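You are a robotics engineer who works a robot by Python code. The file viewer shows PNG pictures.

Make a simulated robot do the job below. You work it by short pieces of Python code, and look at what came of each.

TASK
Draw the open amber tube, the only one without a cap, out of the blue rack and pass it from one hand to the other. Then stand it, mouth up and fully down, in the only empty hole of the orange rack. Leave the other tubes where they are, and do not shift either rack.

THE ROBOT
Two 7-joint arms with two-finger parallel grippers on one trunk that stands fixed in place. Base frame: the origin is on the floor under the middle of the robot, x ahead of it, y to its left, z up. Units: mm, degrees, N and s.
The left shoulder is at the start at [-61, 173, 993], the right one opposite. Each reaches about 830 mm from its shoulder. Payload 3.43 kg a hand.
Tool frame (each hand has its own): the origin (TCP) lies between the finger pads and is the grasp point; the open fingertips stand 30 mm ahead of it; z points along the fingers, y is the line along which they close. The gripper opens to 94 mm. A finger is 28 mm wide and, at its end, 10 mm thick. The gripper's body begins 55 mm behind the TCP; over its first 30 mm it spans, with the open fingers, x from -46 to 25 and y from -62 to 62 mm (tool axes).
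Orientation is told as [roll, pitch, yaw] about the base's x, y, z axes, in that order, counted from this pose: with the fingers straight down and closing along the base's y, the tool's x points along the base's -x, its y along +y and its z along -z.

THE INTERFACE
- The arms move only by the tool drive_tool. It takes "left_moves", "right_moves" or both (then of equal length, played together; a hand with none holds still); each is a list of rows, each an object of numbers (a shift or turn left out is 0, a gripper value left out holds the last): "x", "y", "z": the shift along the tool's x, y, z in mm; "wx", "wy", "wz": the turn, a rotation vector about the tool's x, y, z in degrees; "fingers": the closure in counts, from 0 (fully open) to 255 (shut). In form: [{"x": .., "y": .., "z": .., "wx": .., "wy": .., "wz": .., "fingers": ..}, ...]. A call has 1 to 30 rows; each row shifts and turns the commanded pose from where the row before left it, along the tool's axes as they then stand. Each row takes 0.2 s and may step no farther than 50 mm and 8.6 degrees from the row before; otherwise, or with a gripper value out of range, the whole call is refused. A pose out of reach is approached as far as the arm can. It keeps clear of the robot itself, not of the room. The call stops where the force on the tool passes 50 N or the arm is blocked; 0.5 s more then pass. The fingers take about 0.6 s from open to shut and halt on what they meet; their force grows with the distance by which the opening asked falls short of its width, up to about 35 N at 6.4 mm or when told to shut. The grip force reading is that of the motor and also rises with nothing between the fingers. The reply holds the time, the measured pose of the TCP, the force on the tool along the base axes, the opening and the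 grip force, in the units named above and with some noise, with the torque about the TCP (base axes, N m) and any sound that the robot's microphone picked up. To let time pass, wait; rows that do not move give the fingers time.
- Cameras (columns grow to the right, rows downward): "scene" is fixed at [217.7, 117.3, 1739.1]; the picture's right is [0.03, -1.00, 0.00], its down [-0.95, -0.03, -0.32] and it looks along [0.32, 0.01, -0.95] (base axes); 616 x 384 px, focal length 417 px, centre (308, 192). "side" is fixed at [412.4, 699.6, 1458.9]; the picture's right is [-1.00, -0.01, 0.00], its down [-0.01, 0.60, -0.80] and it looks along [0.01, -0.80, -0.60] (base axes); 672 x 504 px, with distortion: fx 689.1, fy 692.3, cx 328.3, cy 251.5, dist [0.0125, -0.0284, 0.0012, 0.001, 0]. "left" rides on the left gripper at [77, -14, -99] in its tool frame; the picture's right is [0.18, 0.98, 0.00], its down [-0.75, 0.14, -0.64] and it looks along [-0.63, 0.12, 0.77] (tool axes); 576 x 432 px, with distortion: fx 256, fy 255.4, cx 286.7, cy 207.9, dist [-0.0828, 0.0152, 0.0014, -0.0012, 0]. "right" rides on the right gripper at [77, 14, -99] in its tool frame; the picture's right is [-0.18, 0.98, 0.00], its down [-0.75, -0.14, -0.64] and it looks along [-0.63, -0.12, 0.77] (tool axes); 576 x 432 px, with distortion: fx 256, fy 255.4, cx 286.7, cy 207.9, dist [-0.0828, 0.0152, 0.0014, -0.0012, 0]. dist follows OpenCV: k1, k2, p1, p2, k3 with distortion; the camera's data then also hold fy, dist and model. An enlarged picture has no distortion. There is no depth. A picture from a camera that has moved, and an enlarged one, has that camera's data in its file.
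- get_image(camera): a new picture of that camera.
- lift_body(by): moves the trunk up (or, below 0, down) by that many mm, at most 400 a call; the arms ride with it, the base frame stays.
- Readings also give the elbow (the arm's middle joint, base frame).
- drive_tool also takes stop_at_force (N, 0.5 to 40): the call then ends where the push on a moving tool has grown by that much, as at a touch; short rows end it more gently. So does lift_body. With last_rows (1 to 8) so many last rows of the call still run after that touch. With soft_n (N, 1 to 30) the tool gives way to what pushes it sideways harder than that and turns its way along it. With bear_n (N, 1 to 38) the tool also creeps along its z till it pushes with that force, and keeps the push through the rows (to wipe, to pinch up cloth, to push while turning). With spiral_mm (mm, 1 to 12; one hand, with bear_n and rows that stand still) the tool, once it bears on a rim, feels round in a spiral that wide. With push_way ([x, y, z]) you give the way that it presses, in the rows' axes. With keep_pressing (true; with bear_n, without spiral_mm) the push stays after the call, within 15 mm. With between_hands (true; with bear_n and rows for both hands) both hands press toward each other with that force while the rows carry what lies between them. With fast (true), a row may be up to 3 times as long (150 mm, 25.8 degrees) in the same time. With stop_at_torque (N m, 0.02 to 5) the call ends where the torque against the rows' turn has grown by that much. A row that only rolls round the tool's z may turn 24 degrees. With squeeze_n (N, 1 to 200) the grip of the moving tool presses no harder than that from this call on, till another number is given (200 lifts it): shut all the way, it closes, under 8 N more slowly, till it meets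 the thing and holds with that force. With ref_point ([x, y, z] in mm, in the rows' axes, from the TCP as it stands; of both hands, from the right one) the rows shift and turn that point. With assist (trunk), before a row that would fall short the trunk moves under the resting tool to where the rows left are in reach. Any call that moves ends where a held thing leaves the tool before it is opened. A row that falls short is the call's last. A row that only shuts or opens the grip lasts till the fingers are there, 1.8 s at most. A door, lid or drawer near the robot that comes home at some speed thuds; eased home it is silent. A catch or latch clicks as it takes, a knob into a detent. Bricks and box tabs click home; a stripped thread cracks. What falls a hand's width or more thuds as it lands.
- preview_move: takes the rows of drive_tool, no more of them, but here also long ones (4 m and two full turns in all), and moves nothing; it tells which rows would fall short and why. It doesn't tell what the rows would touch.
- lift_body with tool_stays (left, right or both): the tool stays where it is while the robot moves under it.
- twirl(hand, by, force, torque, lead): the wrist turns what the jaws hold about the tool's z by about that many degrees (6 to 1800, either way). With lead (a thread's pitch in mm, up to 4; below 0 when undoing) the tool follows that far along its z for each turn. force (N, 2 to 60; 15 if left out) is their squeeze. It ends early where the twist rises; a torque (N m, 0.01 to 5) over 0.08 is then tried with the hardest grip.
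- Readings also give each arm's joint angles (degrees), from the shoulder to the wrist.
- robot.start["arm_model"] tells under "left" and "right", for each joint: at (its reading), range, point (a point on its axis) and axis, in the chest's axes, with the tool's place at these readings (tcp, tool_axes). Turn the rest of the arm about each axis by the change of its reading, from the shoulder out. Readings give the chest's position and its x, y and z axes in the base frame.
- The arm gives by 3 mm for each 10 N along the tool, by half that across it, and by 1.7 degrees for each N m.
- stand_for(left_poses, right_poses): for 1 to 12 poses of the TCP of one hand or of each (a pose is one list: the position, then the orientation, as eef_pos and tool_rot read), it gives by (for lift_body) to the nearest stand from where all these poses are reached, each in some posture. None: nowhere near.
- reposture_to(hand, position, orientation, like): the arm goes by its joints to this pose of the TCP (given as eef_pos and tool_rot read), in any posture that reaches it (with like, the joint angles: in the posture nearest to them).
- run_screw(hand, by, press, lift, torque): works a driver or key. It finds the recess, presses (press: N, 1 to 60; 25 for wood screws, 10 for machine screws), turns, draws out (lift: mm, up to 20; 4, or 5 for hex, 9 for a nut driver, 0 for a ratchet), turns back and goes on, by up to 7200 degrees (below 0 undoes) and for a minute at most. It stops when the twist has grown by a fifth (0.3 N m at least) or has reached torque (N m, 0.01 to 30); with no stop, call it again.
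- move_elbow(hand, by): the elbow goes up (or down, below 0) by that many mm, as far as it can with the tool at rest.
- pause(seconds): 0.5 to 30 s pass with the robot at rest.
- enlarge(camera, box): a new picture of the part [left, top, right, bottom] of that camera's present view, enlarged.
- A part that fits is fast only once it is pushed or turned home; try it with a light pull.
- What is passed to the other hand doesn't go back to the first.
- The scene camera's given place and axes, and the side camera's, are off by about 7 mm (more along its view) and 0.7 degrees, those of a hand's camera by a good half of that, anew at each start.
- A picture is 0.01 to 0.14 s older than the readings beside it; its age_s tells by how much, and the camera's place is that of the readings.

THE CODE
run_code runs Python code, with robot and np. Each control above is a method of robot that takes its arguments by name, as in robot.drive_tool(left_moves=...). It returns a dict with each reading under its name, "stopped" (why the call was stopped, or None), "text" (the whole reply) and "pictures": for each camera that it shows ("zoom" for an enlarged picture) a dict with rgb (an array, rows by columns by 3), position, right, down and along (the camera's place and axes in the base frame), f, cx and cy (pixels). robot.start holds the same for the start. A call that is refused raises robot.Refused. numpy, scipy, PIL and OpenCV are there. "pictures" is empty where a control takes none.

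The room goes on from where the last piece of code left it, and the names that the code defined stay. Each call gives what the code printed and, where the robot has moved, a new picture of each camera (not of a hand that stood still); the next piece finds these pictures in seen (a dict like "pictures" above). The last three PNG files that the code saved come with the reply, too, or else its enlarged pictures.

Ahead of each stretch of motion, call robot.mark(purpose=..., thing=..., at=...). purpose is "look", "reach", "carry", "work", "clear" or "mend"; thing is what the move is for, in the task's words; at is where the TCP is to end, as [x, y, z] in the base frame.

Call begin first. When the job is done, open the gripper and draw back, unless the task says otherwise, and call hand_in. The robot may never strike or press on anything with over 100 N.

Request:
begin()

```text
The code runs in /workdir/runs/start0.
t: 0.0
left_eef_pos: [298.1, 207.8, 1149.2]
left_tool_rot: [0.0, 0.0, 0.0]
left_wrist_force: [-0.1, 0.5, 0.7]
left_torque: [-0.01, -0.02, -0.03]
left_width: 93.8
left_grasp_force: 0.0
left_joint angles: [-11.9, -0.9, 7.9, 83.3, -21.7, 95.5, 15.7]
left_elbow: [14.5, 273.2, 1294.9]
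right_eef_pos: [352.6, -86.2, 1118.0]
right_tool_rot: [0.0, 0.0, 0.1]
right_wrist_force: [-0.6, -0.2, 0.0]
right_torque: [-0.01, -0.01, -0.01]
right_width: 93.9
right_grasp_force: 0.1
right_joint angles: [-26.4, 15.7, 5.9, 74.6, -23.2, 92.8, 30.0]
right_elbow: [90.8, -222.9, 1277.0]
trunk travel left (down, up): [-271.0, 65.0]
chest position: [-91.3, -1.0, 997.6]
chest axes: [[0.9886, 0.0004, -0.1503], [-0.0004, 1.0, 0.0], [0.1503, 0.0001, 0.9886]]
at 0 s; pictures: scene, right, left, side
```

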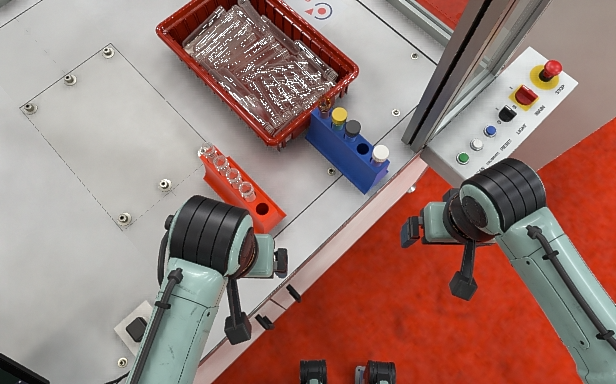

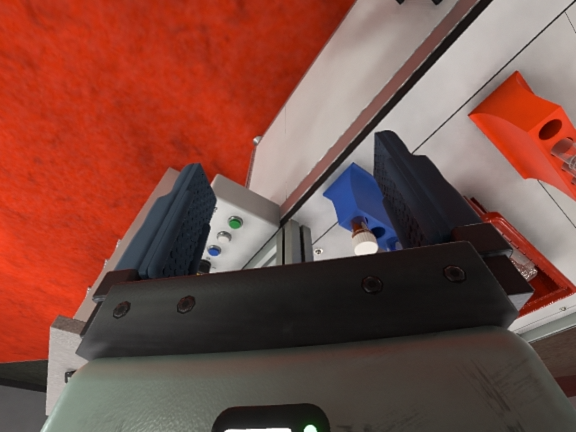

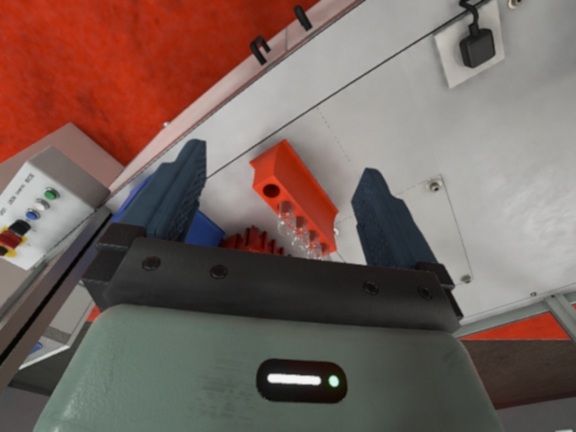

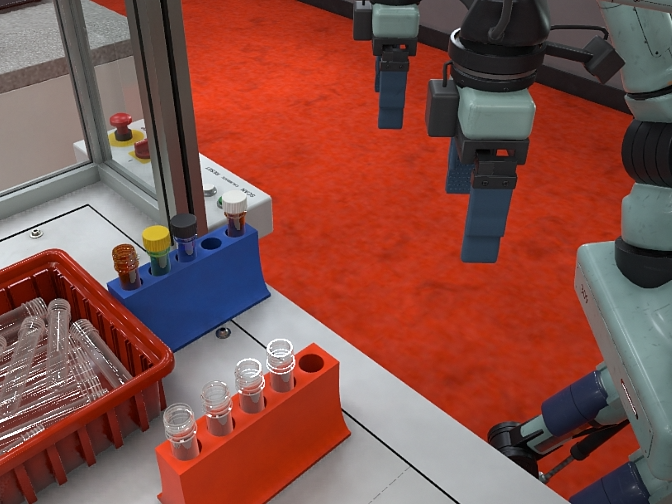

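```python
import numpy as np, json
from PIL import Image
print(robot.start.keys())
print(json.dumps(robot.start['arm_model']))
for k,p in robot.start['pictures'].items():
    print(k,{a:(b if a!='rgb' else b.shape) for a,b in p.items()})
Z={}
Z['side_b']=robot.enlarge(camera='side',box=[90,170,290,320])['pictures']['zoom']
Z['side_o']=robot.enlarge(camera='side',box=[140,320,380,500])['pictures']['zoom']
Z['scene_b']=robot.enlarge(camera='scene',box=[280,85,420,205])['pictures']['zoom']
for k,p in Z.items():
    print(k,{a:(b if a!='rgb' else b.shape) for a,b in p.items()})
    Image.fromarray(p['rgb']).save(k+'.png')
```

```text
dict_keys(['stopped', 'text', 't', 'left_eef_pos', 'left_tool_rot', 'left_wrist_force', 'left_torque', 'left_width', 'left_grasp_force', 'left_joint angles', 'left_elbow', 'right_eef_pos', 'right_tool_rot', 'right_wrist_force', 'right_torque', 'right_width', 'right_grasp_force', 'right_joint angles', 'right_elbow', 'trunk travel left (down, up)', 'chest position', 'chest axes', 'pictures', 'arm_model'])
{"left": {"at": [-11.87, -0.9, 7.88, 83.26, -21.69, 95.54, 15.73], "range": [[-129.0, 129.0], [-84.0, 118.0], [-147.0, 147.0], [2.0, 147.0], [-164.0, 164.0], [-115.0, 115.0], [-172.0, 172.0]], "point": [[30.0, 119.2, -148.5], [30.0, 173.4, 0.0], [28.5, 206.9, 90.7], [58.4, 273.9, 307.1], [142.8, 261.7, 362.4], [331.6, 207.2, 410.9], [342.1, 207.2, 341.7]], "axis": [[0.0, 0.3429, 0.9394], [0.2058, 0.9193, -0.3356], [0.0154, -0.3459, -0.9382], [0.338, 0.8848, -0.3207], [-0.9327, 0.2694, -0.2397], [0.2676, 0.9627, 0.0407], [-0.1505, 0.0, 0.9886]], "slides": [false, false, false, false, false, false, false], "tcp": [362.4, 207.2, 208.3], "tool_axes": [[-0.9886, -0.0004, -0.1505], [-0.0004, 1.0, -0.0001], [0.1505, 0.0, -0.9886]]}, "right": {"at": [-26.36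, 15.67, 5.9, 74.57, -23.16, 92.84, 29.98], "range": [[-129.0, 129.0], [-84.0, 118.0], [-147.0, 147.0], [2.0, 147.0], [-164.0, 164.0], [-115.0, 115.0], [-172.0, 172.0]], "point": [[30.0, -119.2, -148.5], [30.0, -173.4, 0.0], [53.4, -194.5, 91.5], [136.9, -223.1, 302.2], [218.2, -188.4, 352.3], [389.7, -87.3, 388.6], [400.3, -87.3, 319.4]], "axis": [[0.0, 0.3429, -0.9394], [-0.444, 0.8417, 0.3073], [0.242, -0.2175, 0.9456], [-0.5303, 0.7865, 0.3166], [0.8476, 0.4994, 0.1792], [-0.4943, 0.866, -0.0752], [0.1506, 0.0001, -0.9886]], "slides": [false, false, false, false, false, false, false], "tcp": [420.6, -87.3, 185.9], "tool_axes": [[-0.9886, -0.0003, -0.1506], [-0.0003, 1.0, 0.0001], [0.1506, 0.0001, -0.9886]]}}
scene {'position': array([ 217.7,  117.3, 1739.1]), 'right': array([ 0.0295, -0.9996,  0.    ]), 'down': array([-0.9485, -0.028 , -0.3156]), 'along': array([ 0.3155,  0.0093, -0.9489]), 'f': 417.1, 'cx': 308.0, 'cy': 192.0, 'age_s': 0.072, 'rgb': (384, 616, 3)}
right {'position': array([ 274.1,  -71.9, 1216.1]), 'right': array([ 0.183 ,  0.9831, -0.0012]), 'down': array([ 0.7538, -0.1396,  0.6421]), 'along': array([ 0.6312, -0.1184, -0.7666]), 'f': 256.0, 'cx': 286.7, 'cy': 207.9, 'fy': 255.4, 'dist': array([-0.0828,  0.0152,  0.0014, -0.0012,  0.    ]), 'model': 'radial', 'age_s': 0.029, 'rgb': (432, 576, 3)}
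left {'position': array([ 221. ,  192.9, 1249.4]), 'right': array([-1.848e-01,  9.828e-01, -3.000e-04]), 'down': array([0.7534, 0.1419, 0.6421]), 'along': array([ 0.6312,  0.1184, -0.7666]), 'f': 256.0, 'cx': 286.7, 'cy': 207.9, 'fy': 255.4, 'dist': array([-0.0828,  0.0152,  0.0014, -0.0012,  0.    ]), 'model': 'radial', 'age_s': 0.024, 'rgb': (432, 576, 3)}
side {'position': array([ 412.4,  699.6, 1458.9]), 'right': array([-0.9999, -0.0145,  0.    ]), 'down': array([-0.0087,  0.6009, -0.7993]), 'along': array([ 0.0116, -0.7992, -0.6009]), 'f': 689.1, 'cx': 328.3, 'cy': 251.5, 'fy': 692.3, 'dist': array([ 0.0125, -0.0284,  0.0012,  0.001 ,  0.    ]), 'model': 'radial', 'age_s': 0.07, 'rgb': (504, 672, 3)}
side_b {'position': array([ 412.4,  699.6, 1458.9]), 'right': array([-0.9999, -0.0145,  0.    ]), 'down': array([-0.0087,  0.6009, -0.7993]), 'along': array([ 0.0116, -0.7992, -0.6009]), 'f': 2315.3, 'cx': 800.6, 'cy': 274.6, 'age_s': 0.07, 'rgb': (506, 672, 3)}
side_o {'position': array([ 412.4,  699.6, 1458.9]), 'right': array([-0.9999, -0.0145,  0.    ]), 'down': array([-0.0087,  0.6009, -0.7993]), 'along': array([ 0.0116, -0.7992, -0.6009]), 'f': 1929.8, 'cx': 527.2, 'cy': -188.3, 'age_s': 0.07, 'rgb': (506, 672, 3)}
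scene_b {'position': array([ 217.7,  117.3, 1739.1]), 'right': array([ 0.0295, -0.9996,  0.    ]), 'down': array([-0.9485, -0.028 , -0.3156]), 'along': array([ 0.3155,  0.0093, -0.9489]), 'f': 1334.7, 'cx': 173.6, 'cy': 342.4, 'age_s': 0.072, 'rgb': (384, 616, 3)}
at 0 s; pictures: side_b.png, side_o.png, scene_b.png
```

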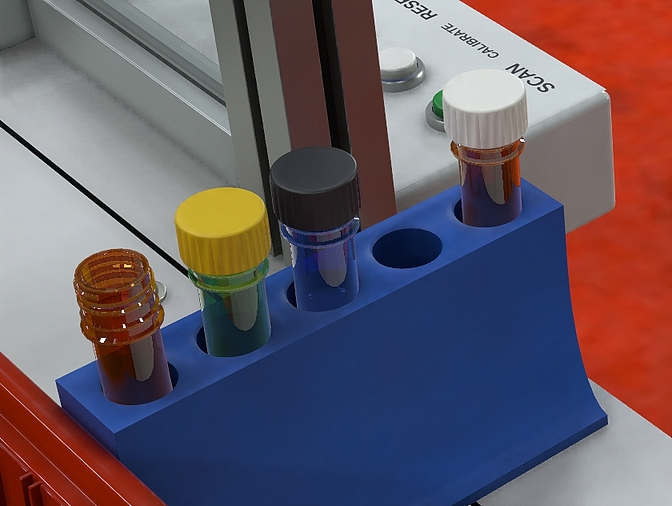

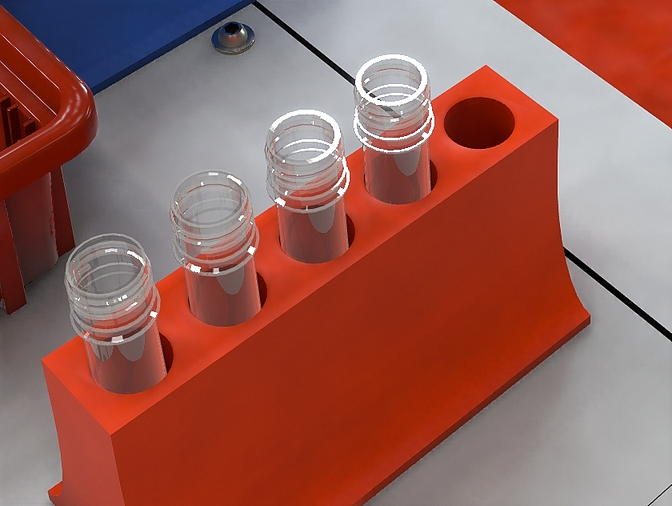

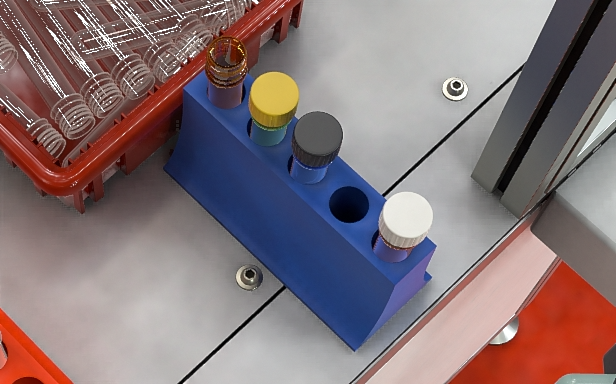

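```python
Z['scene_o']=robot.enlarge(camera='scene',box=[170,135,330,235])['pictures']['zoom']
Z['left_o']=robot.enlarge(camera='left',box=[210,130,390,265])['pictures']['zoom']
Z['right_o']=robot.enlarge(camera='right',box=[416,60,576,200])['pictures']['zoom']
for k in ['scene_o','left_o','right_o']:
    p=Z[k]
    print(k,{a:(b if a!='rgb' else b.shape) for a,b in p.items()})
    Image.fromarray(p['rgb']).save(k+'.png')
```

```text
scene_o {'position': array([ 217.7,  117.3, 1739.1]), 'right': array([ 0.0295, -0.9996,  0.    ]), 'down': array([-0.9485, -0.028 , -0.3156]), 'along': array([ 0.3155,  0.0093, -0.9489]), 'f': 1601.7, 'cx': 530.7, 'cy': 218.9, 'age_s': 0.072, 'rgb': (384, 616, 3)}
left_o {'position': array([ 221. ,  192.9, 1249.4]), 'right': array([-1.848e-01,  9.828e-01, -3.000e-04]), 'down': array([0.7534, 0.1419, 0.6421]), 'along': array([ 0.6312,  0.1184, -0.7666]), 'f': 802.6, 'cx': 244.0, 'cy': 251.7, 'age_s': 0.024, 'rgb': (435, 576, 3)}
right_o {'position': array([ 274.1,  -71.9, 1216.1]), 'right': array([ 0.183 ,  0.9831, -0.0012]), 'down': array([ 0.7538, -0.1396,  0.6421]), 'along': array([ 0.6312, -0.1184, -0.7666]), 'f': 699.2, 'cx': -338.1, 'cy': 457.4, 'age_s': 0.029, 'rgb': (435, 576, 3)}
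at 0 s; pictures: scene_o.png, left_o.png, right_o.png
```

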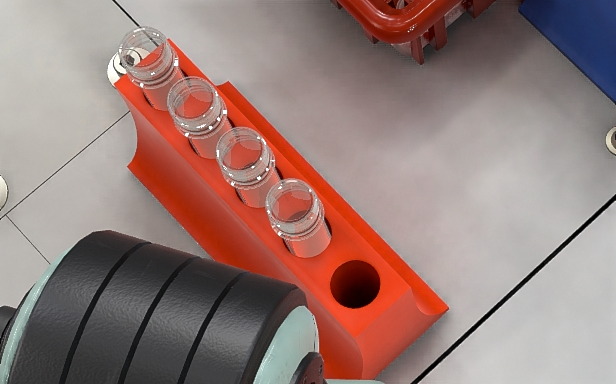

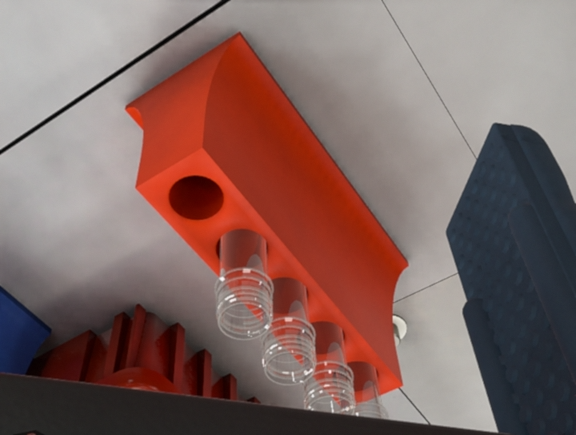

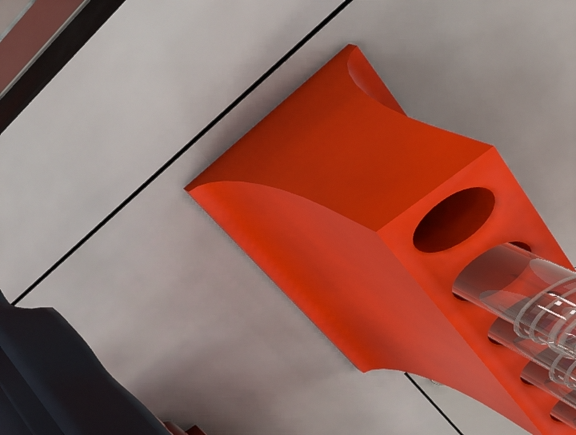

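```python
Z['right_b']=robot.enlarge(camera='right',box=[260,150,420,270])['pictures']['zoom']
for k in ['right_b']:
    p=Z[k]
    print(k,{a:(b if a!='rgb' else b.shape) for a,b in p.items()})
    Image.fromarray(p['rgb']).save(k+'.png')
P0=robot.start['pictures']
Image.fromarray(P0['scene']['rgb']).resize((1232,768),Image.LANCZOS).save('scene2.png')
Image.fromarray(P0['side']['rgb']).resize((1344,1008),Image.LANCZOS).save('side2.png')
```

```text
right_b {'position': array([ 274.1,  -71.9, 1216.1]), 'right': array([ 0.183 ,  0.9831, -0.0012]), 'down': array([ 0.7538, -0.1396,  0.6421]), 'along': array([ 0.6312, -0.1184, -0.7666]), 'f': 898.6, 'cx': 94.0, 'cy': 210.5, 'age_s': 0.029, 'rgb': (435, 576, 3)}
at 0 s; pictures: right_b.png, scene2.png, side2.png
```

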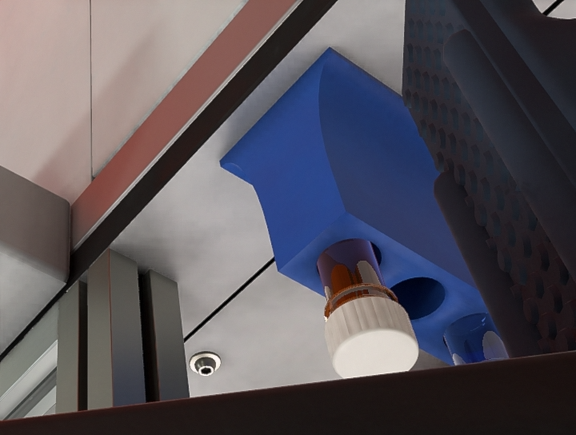

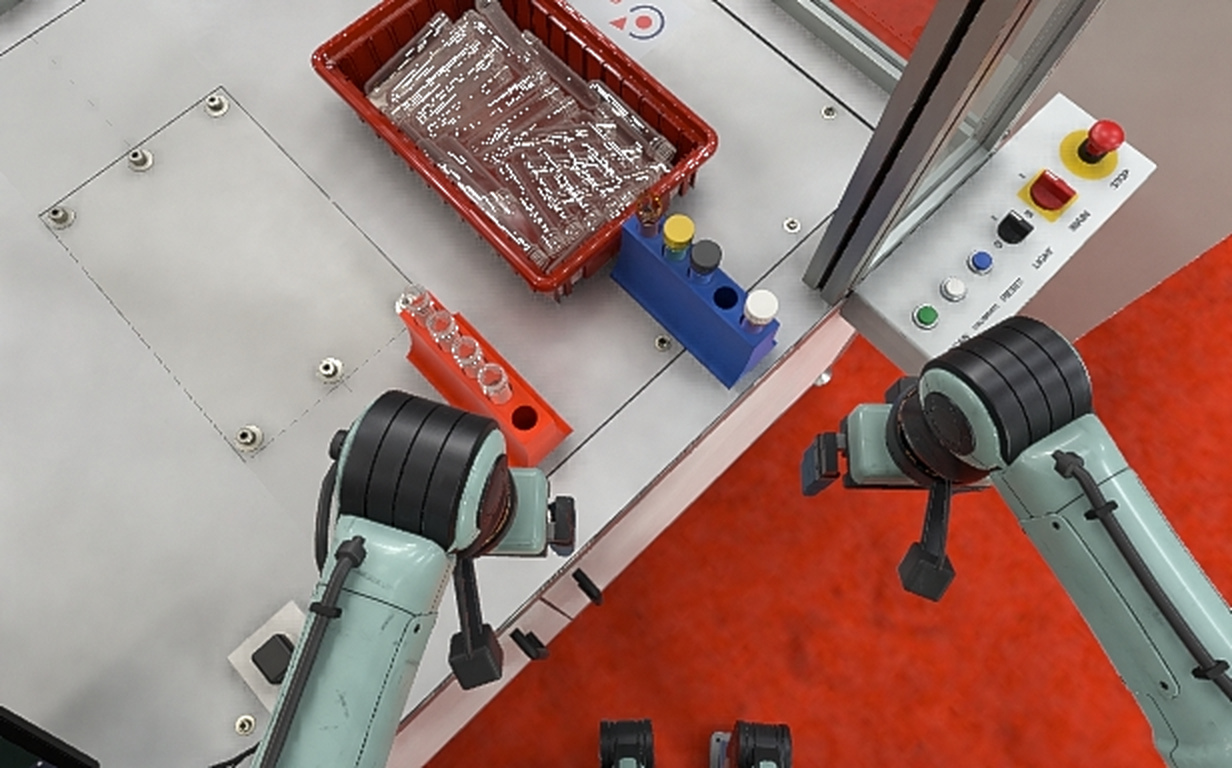

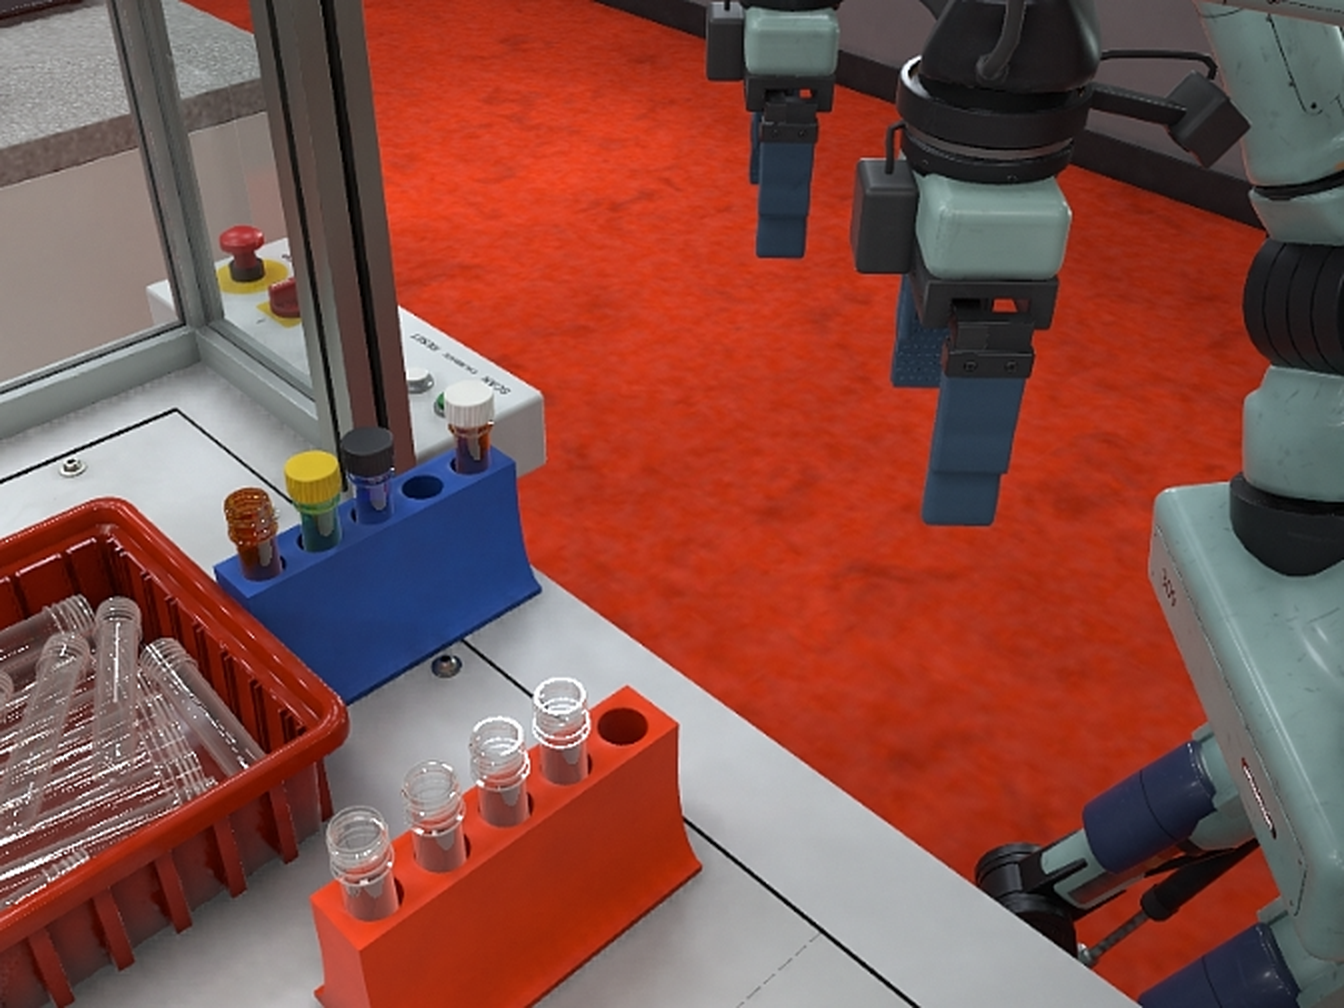

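```python
import cv2
from scipy.spatial.transform import Rotation as Rot
np.set_printoptions(precision=1,suppress=True,linewidth=160)
def ray(p,u,v):
    if 'dist' in p:
        K=np.array([[p['f'],0,p['cx']],[0,p.get('fy',p['f']),p['cy']],[0,0,1]])
        x,y=cv2.undistortPoints(np.array([[[u,v]]],float),K,np.array(p['dist'],float))[0,0]
    else:
        x=(u-p['cx'])/p['f']; y=(v-p['cy'])/p['f']
    d=x*np.array(p['right'])+y*np.array(p['down'])+np.array(p['along'])
    return np.array(p['position'],float),d/np.linalg.norm(d)
def proj(p,X):
    X=np.atleast_2d(np.array(X,float))-np.array(p['position'])
    c=np.stack([X@np.array(p['right']),X@np.array(p['down']),X@np.array(p['along'])],1)
    if 'dist' in p:
        K=np.array([[p['f'],0,p['cx']],[0,p.get('fy',p['f']),p['cy']],[0,0,1]])
        return cv2.projectPoints(c,np.zeros(3),np.zeros(3),K,np.array(p['dist'],float))[0][:,0]
    return np.stack([p['f']*c[:,0]/c[:,2]+p['cx'],p['f']*c[:,1]/c[:,2]+p['cy']],1)
def tri(obs):
    A=np.zeros((3,3));b=np.zeros(3);rs=[]
    for p,u,v in obs:
        if isinstance(p,str): p=Z[p]
        o,d=ray(p,u,v);M=np.eye(3)-np.outer(d,d);A+=M;b+=M@o;rs.append((o,M))
    X=np.linalg.solve(A,b)
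    return X,np.array([np.linalg.norm(M@(X-o)) for o,M in rs])
def onz(p,u,v,z):
    if isinstance(p,str): p=Z[p]
    o,d=ray(p,u,v);return o+d*(z-o[2])/d[2]
for k in P0: Z[k+'0']=P0[k]
F={
'o_hole':[('side_o',479.5,122.5),('scene_o',355.5,284),('left_o',196,197.5),('right_o',454,219.5)],
'o_top_c1':[('side_o',486,65),('scene_o',409,289),('left_o',137,186),('right_o',378,232)],
'o_top_c2':[('side_o',558,120),('scene_o',357,338),('left_o',203,148),('right_o',495,147)],
'o_top_c3':[('side_o',111,434),('scene_o',115,84),('left_o',402,386)],
'o_top_c4':[('side_o',43,359),('scene_o',167,38)],
'o_base1':[('scene_o',449,309),('left_o',125,107),('right_o',186,190)],
'o_base2':[('side_o',590,317),('left_o',239,33),('right_o',355,45)],
'amber_top':[('side_b',112.5,272),('scene_b',227,54)],
'yellow':[('side_b',221,210),('scene_b',274,93)],
'black':[('side_b',313.5,169),('scene_b',319,133)],
'white':[('side_b',484.5,90),('scene_b',407.5,214),('right_b',376,355)],
'b_hole':[('side_b',407.5,248),('scene_b',349,203.5),('right_b',416,299)],
'b_top1':[('side_b',564,206),('scene_b',396,285),('right_b',347,212)],
'b_top2':[('scene_b',436,245),('right_b',279,271)],
'b_top3':[('side_b',117,434),('scene_b',184,87)],
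'b_base1':[('side_b',607,419),('scene_b',356,349),('right_b',330,48)],
'screw1':[('side_o',233,30),('scene_b',249,275)],
'screw2':[('scene_b',455,87),('right_b',205,368)],
'tube4':[('side_o',392,79),('scene_o',292,203),('left_o',243,316)],
'tube3':[('side_o',303,136),('scene_o',242,150),('left_o',288,363)],
'tube1':[('side_o',108,264),('scene_o',143,49)],
}
for k,o in F.items():
    print(k,*tri(o))
```

```text
o_hole [437.4 212.  950.6] [1.2 4.8 1.6 5.7]
o_top_c1 [435.8 184.3 951.8] [1.5 4.3 0.9 4.8]
o_top_c2 [409.2 210.4 951.7] [0.9 4.2 1.8 5.3]
o_top_c3 [545.7 345.7 953.9] [1.3 2.9 2.1]
o_top_c4 [571.  321.7 959.6] [1.6 1.6]
o_base1 [453.1 170.4 852.4] [3.6 2.9 6.1]
o_base2 [394.2 223.1 857.8] [0.9 4.  4.9]
amber_top [ 648.7   97.  1006. ] [2.8 2.8]
yellow [ 619.    68.  1010.8] [3.3 3.3]
black [ 593.3   40.5 1009. ] [3.5 3.5]
white [ 541.7  -15.8 1002.1] [3.6 6.5 4.3]
b_hole [570.6  12.9 951.2] [3.3 6.5 4.4]
b_top1 [515.6 -15.7 951.3] [3.2 6.3 3.8]
b_top2 [557.7 -43.3 931.7] [1. 1.]
b_top3 [649.7 123.6 959.6] [3.8 3.8]
b_base1 [502.4  -3.  855.7] [2.9 7.8 5.8]
screw1 [555.   75.1 868.3] [3.3 3.3]
screw2 [729.7 -83.2 836.2] [1.3 1.3]
tube4 [465.4 239.3 999.8] [1.3 3.3 2.4]
tube3 [492.3 265.6 999.4] [1.4 3.6 2.8]
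tube1 [ 544.5  321.3 1004.5] [1.3 1.3]
at 0 s; pictures: none, as the robot has not moved
```

```python
R0=np.diag([-1.,1,-1])
def rpy2R(r): return Rot.from_euler('xyz',r,degrees=True).as_matrix()@R0
def R2rpy(R): return Rot.from_matrix(R@R0.T).as_euler('xyz',degrees=True)
def Rht(h,t,roll=0):  # heading, tilt below the horizontal
    return rpy2R([0,-(90-t),h])@Rot.from_euler('z',roll,degrees=True).as_matrix()
def pose(p,R): return [float(x) for x in list(p)+list(R2rpy(R))]
A=np.array([648,97,993.])
r=robot.stand_for(left_poses=[pose(A,Rht(45,90))]);print(r)
for hand in ['left','right']:
  for h in [45,30]:
    for t in [90,75,60,50,40,30]:
        R=Rht(h,t);p=A-18*R[:,2]
        r=robot.stand_for(**{hand+'_poses':[pose(p,R)]})
        print(hand,h,t,r['text'][:200])
```

```text
{'stopped': None, 'text': 'by: None', 'by': None, 'pictures': {}}
left 45 90 by: None
left 45 75 by: None
left 45 60 by: None
left 45 50 by: None
left 45 40 by: None
left 45 30 by: None
left 30 90 by: None
left 30 75 by: None
left 30 60 by: None
left 30 50 by: None
left 30 40 by: None
left 30 30 by: 0.0
right 45 90 by: None
right 45 75 by: None
right 45 60 by: None
right 45 50 by: None
right 45 40 by: None
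right 45 30 by: None
right 30 90 by: None
right 30 75 by: None
right 30 60 by: None
right 30 50 by: None
right 30 40 by: None
right 30 30 by: 0.0
at 0 s; pictures: scene, side
```

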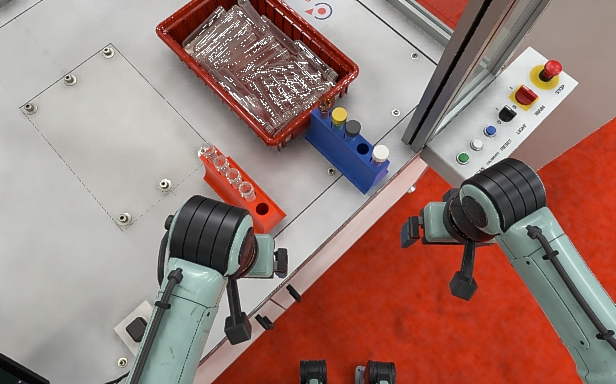

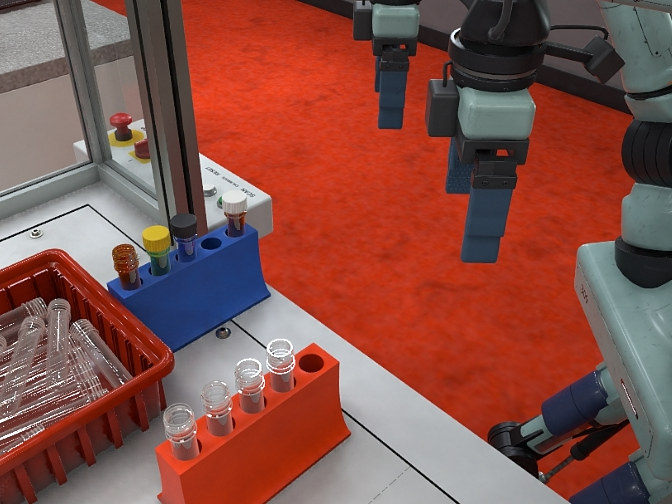

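```python
for hand in ['left','right']:
  for h in [45,30,15,0,-15,-30,-45,-60,-75,-90]:
    s=''
    for t in [70,60,50,45,40,35,30,20,10,0]:
        R=Rht(h,t);p=A-18*R[:,2]
        r=robot.stand_for(**{hand+'_poses':[pose(p,R)]})
        r2=robot.stand_for(**{hand+'_poses':[pose(p,R),pose(p+[0,0,110],R)]}) if r['by'] is not None else r
        s+=f" {t}:{r['by']}/{r2['by']}"
    print(hand,h,s.replace('None','-'))
Z['side_a']=robot.enlarge(camera='side',box=[90,220,202,304])['pictures']['zoom']
Z['scene_a']=robot.enlarge(camera='scene',box=[285,88,388,152])['pictures']['zoom']
Z['side_g']=robot.enlarge(camera='side',box=[340,10,672,275])['pictures']['zoom']
def show(k,s=2,name=None):
    im=Image.fromarray(Z[k]['rgb']);im.resize((int(im.width*s),int(im.height*s)),Image.LANCZOS).save((name or k)+'.png')
for k in ['side_a','scene_a','side_g']: show(k)
```

```text
code6:7: UserWarning: Gimbal lock detected. Setting third angle to zero since it is not possible to uniquely determine all angles.
  r=robot.stand_for(**{hand+'_poses':[pose(p,R)]})
left 45  70:-/- 60:-/- 50:-/- 45:-/- 40:-/- 35:-/- 30:-/- 20:-/- 10:-/- 0:-/-
code6:8: UserWarning: Gimbal lock detected. Setting third angle to zero since it is not possible to uniquely determine all angles.
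  r2=robot.stand_for(**{hand+'_poses':[pose(p,R),pose(p+[0,0,110],R)]}) if r['by'] is not None else r
left 30  70:-/- 60:-/- 50:-/- 45:-/- 40:-/- 35:0.0/- 30:0.0/- 20:0.0/0.0 10:0.0/0.0 0:0.0/0.0
left 15  70:-/- 60:-/- 50:-/- 45:0.0/- 40:0.0/- 35:0.0/- 30:0.0/0.0 20:0.0/0.0 10:0.0/0.0 0:0.0/0.0
left 0  70:-/- 60:-/- 50:-/- 45:0.0/- 40:0.0/- 35:0.0/0.0 30:0.0/0.0 20:0.0/0.0 10:0.0/0.0 0:0.0/0.0
left -15  70:-/- 60:-/- 50:-/- 45:0.0/- 40:0.0/- 35:0.0/0.0 30:0.0/0.0 20:0.0/0.0 10:0.0/0.0 0:0.0/0.0
left -30  70:-/- 60:-/- 50:-/- 45:-/- 40:0.0/- 35:0.0/- 30:0.0/0.0 20:0.0/0.0 10:0.0/0.0 0:0.0/0.0
left -45  70:-/- 60:-/- 50:-/- 45:-/- 40:-/- 35:-/- 30:0.0/- 20:0.0/- 10:0.0/0.0 0:0.0/0.0
left -60  70:-/- 60:-/- 50:-/- 45:-/- 40:-/- 35:-/- 30:-/- 20:-/- 10:-/- 0:-/-
left -75  70:-/- 60:-/- 50:-/- 45:-/- 40:-/- 35:-/- 30:-/- 20:-/- 10:-/- 0:-/-
left -90  70:-/- 60:-/- 50:-/- 45:-/- 40:-/- 35:-/- 30:-/- 20:-/- 10:-/- 0:-/-
right 45  70:-/- 60:-/- 50:-/- 45:-/- 40:-/- 35:-/- 30:-/- 20:0.0/- 10:0.0/0.0 0:0.0/0.0
right 30  70:-/- 60:-/- 50:-/- 45:-/- 40:-/- 35:-/- 30:0.0/- 20:0.0/0.0 10:0.0/0.0 0:0.0/0.0
right 15  70:-/- 60:-/- 50:-/- 45:-/- 40:-/- 35:0.0/- 30:0.0/- 20:0.0/0.0 10:0.0/0.0 0:0.0/0.0
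right 0  70:-/- 60:-/- 50:-/- 45:-/- 40:-/- 35:-/- 30:-/- 20:0.0/- 10:0.0/0.0 0:0.0/0.0
right -15  70:-/- 60:-/- 50:-/- 45:-/- 40:-/- 35:-/- 30:-/- 20:-/- 10:-/- 0:-/-
right -30  70:-/- 60:-/- 50:-/- 45:-/- 40:-/- 35:-/- 30:-/- 20:-/- 10:-/- 0:-/-
right -45  70:-/- 60:-/- 50:-/- 45:-/- 40:-/- 35:-/- 30:-/- 20:-/- 10:-/- 0:-/-
right -60  70:-/- 60:-/- 50:-/- 45:-/- 40:-/- 35:-/- 30:-/- 20:-/- 10:-/- 0:-/-
right -75  70:-/- 60:-/- 50:-/- 45:-/- 40:-/- 35:-/- 30:-/- 20:-/- 10:-/- 0:-/-
right -90  70:-/- 60:-/- 50:-/- 45:-/- 40:-/- 35:-/- 30:-/- 20:-/- 10:-/- 0:-/-
at 0 s; pictures: scene, side, side_a.png, scene_a.png, side_g.png
```

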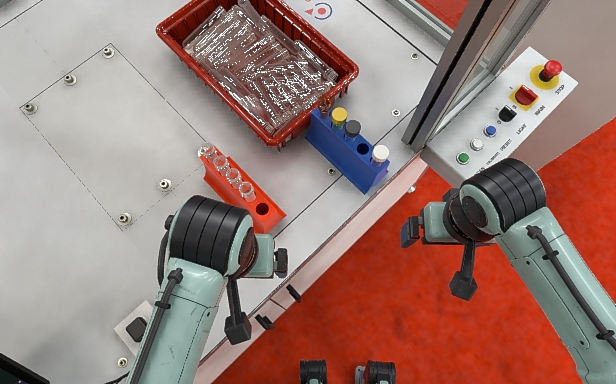

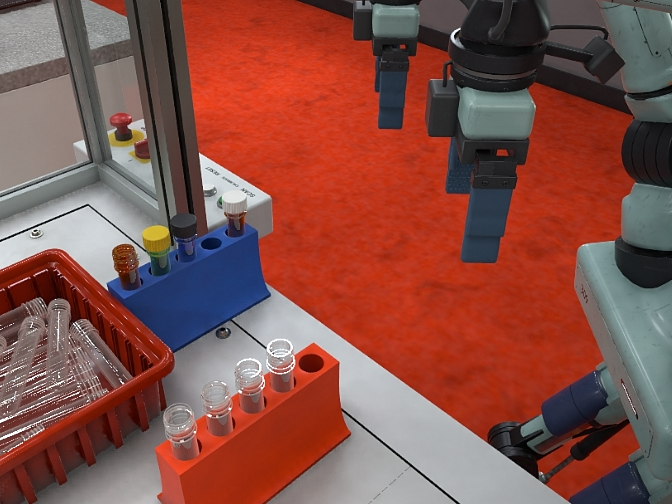

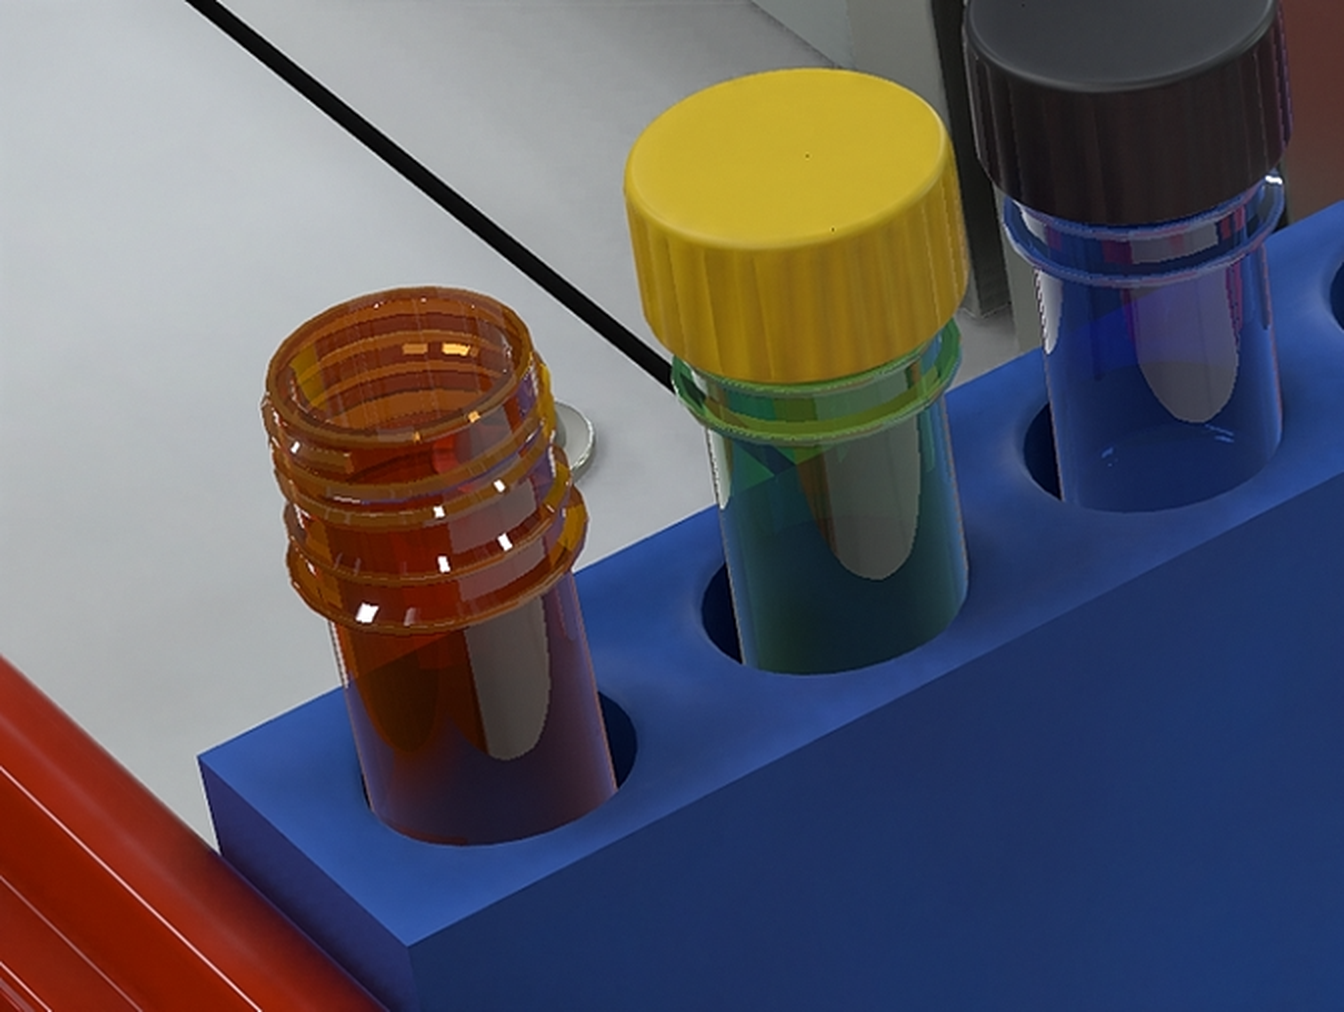

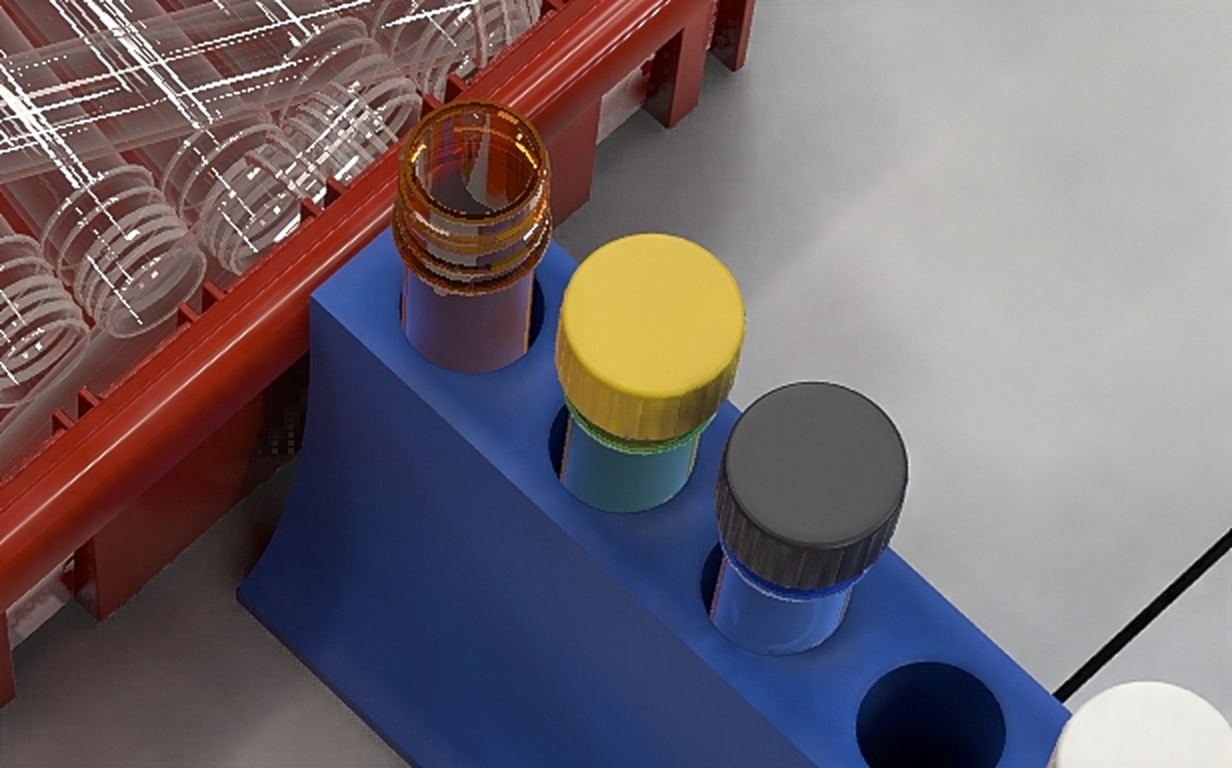

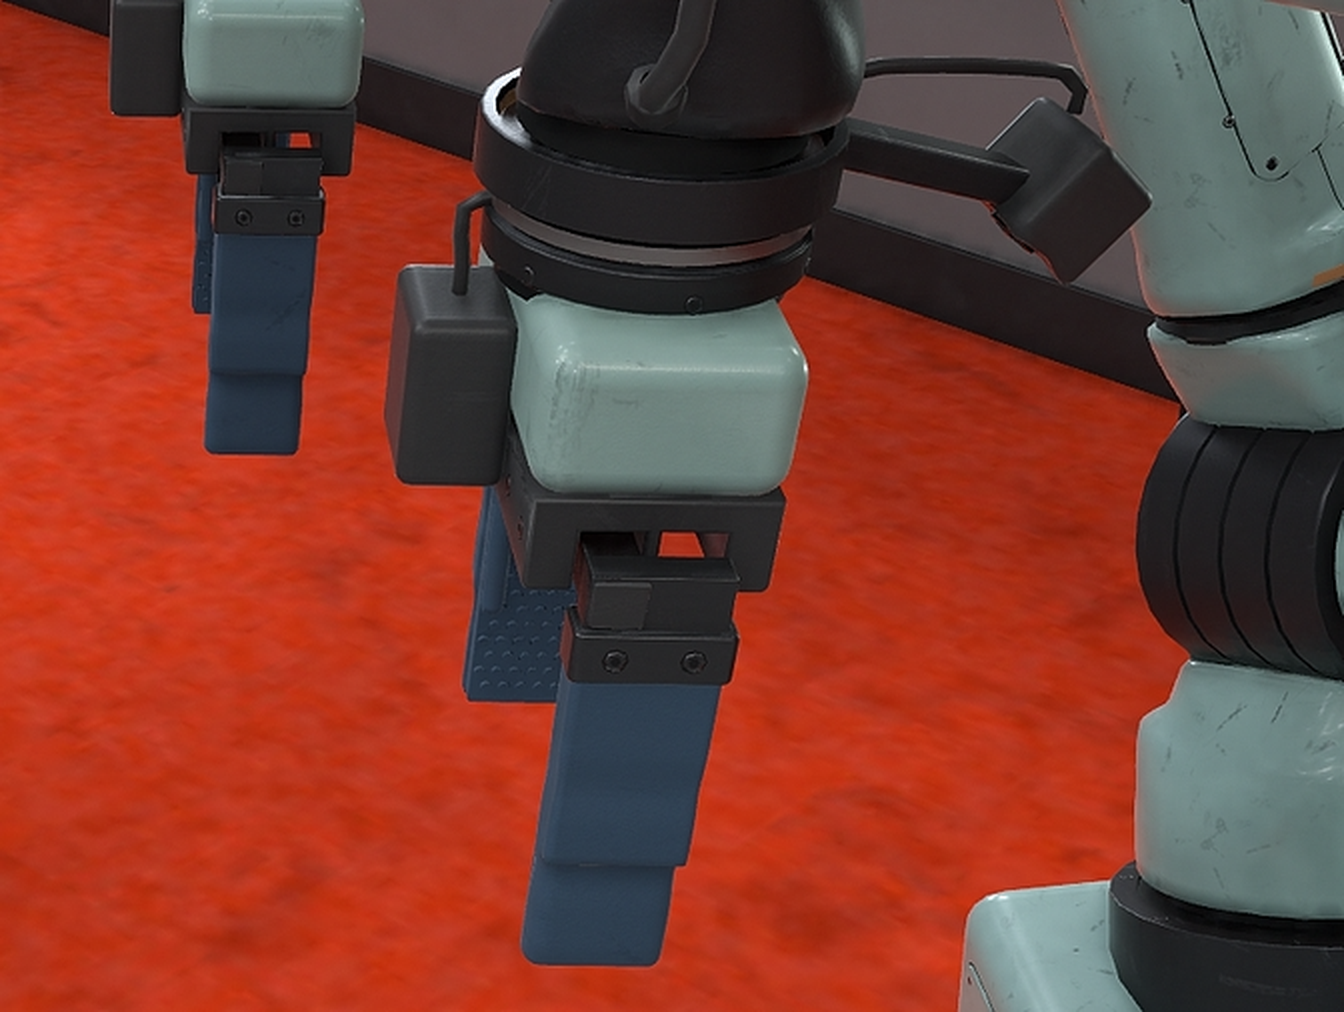

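```python
import warnings; warnings.filterwarnings('ignore')
Z['left_f1']=robot.enlarge(camera='left',box=[70,125,250,260])['pictures']['zoom']
Z['left_f2']=robot.enlarge(camera='left',box=[310,155,490,290])['pictures']['zoom']
Z['scene_g']=robot.enlarge(camera='scene',box=[380,185,503,305])['pictures']['zoom']
for k in ['left_f1','left_f2','scene_g']: show(k)
```

```text
at 0 s; pictures: left_f1.png, left_f2.png, scene_g.png
```

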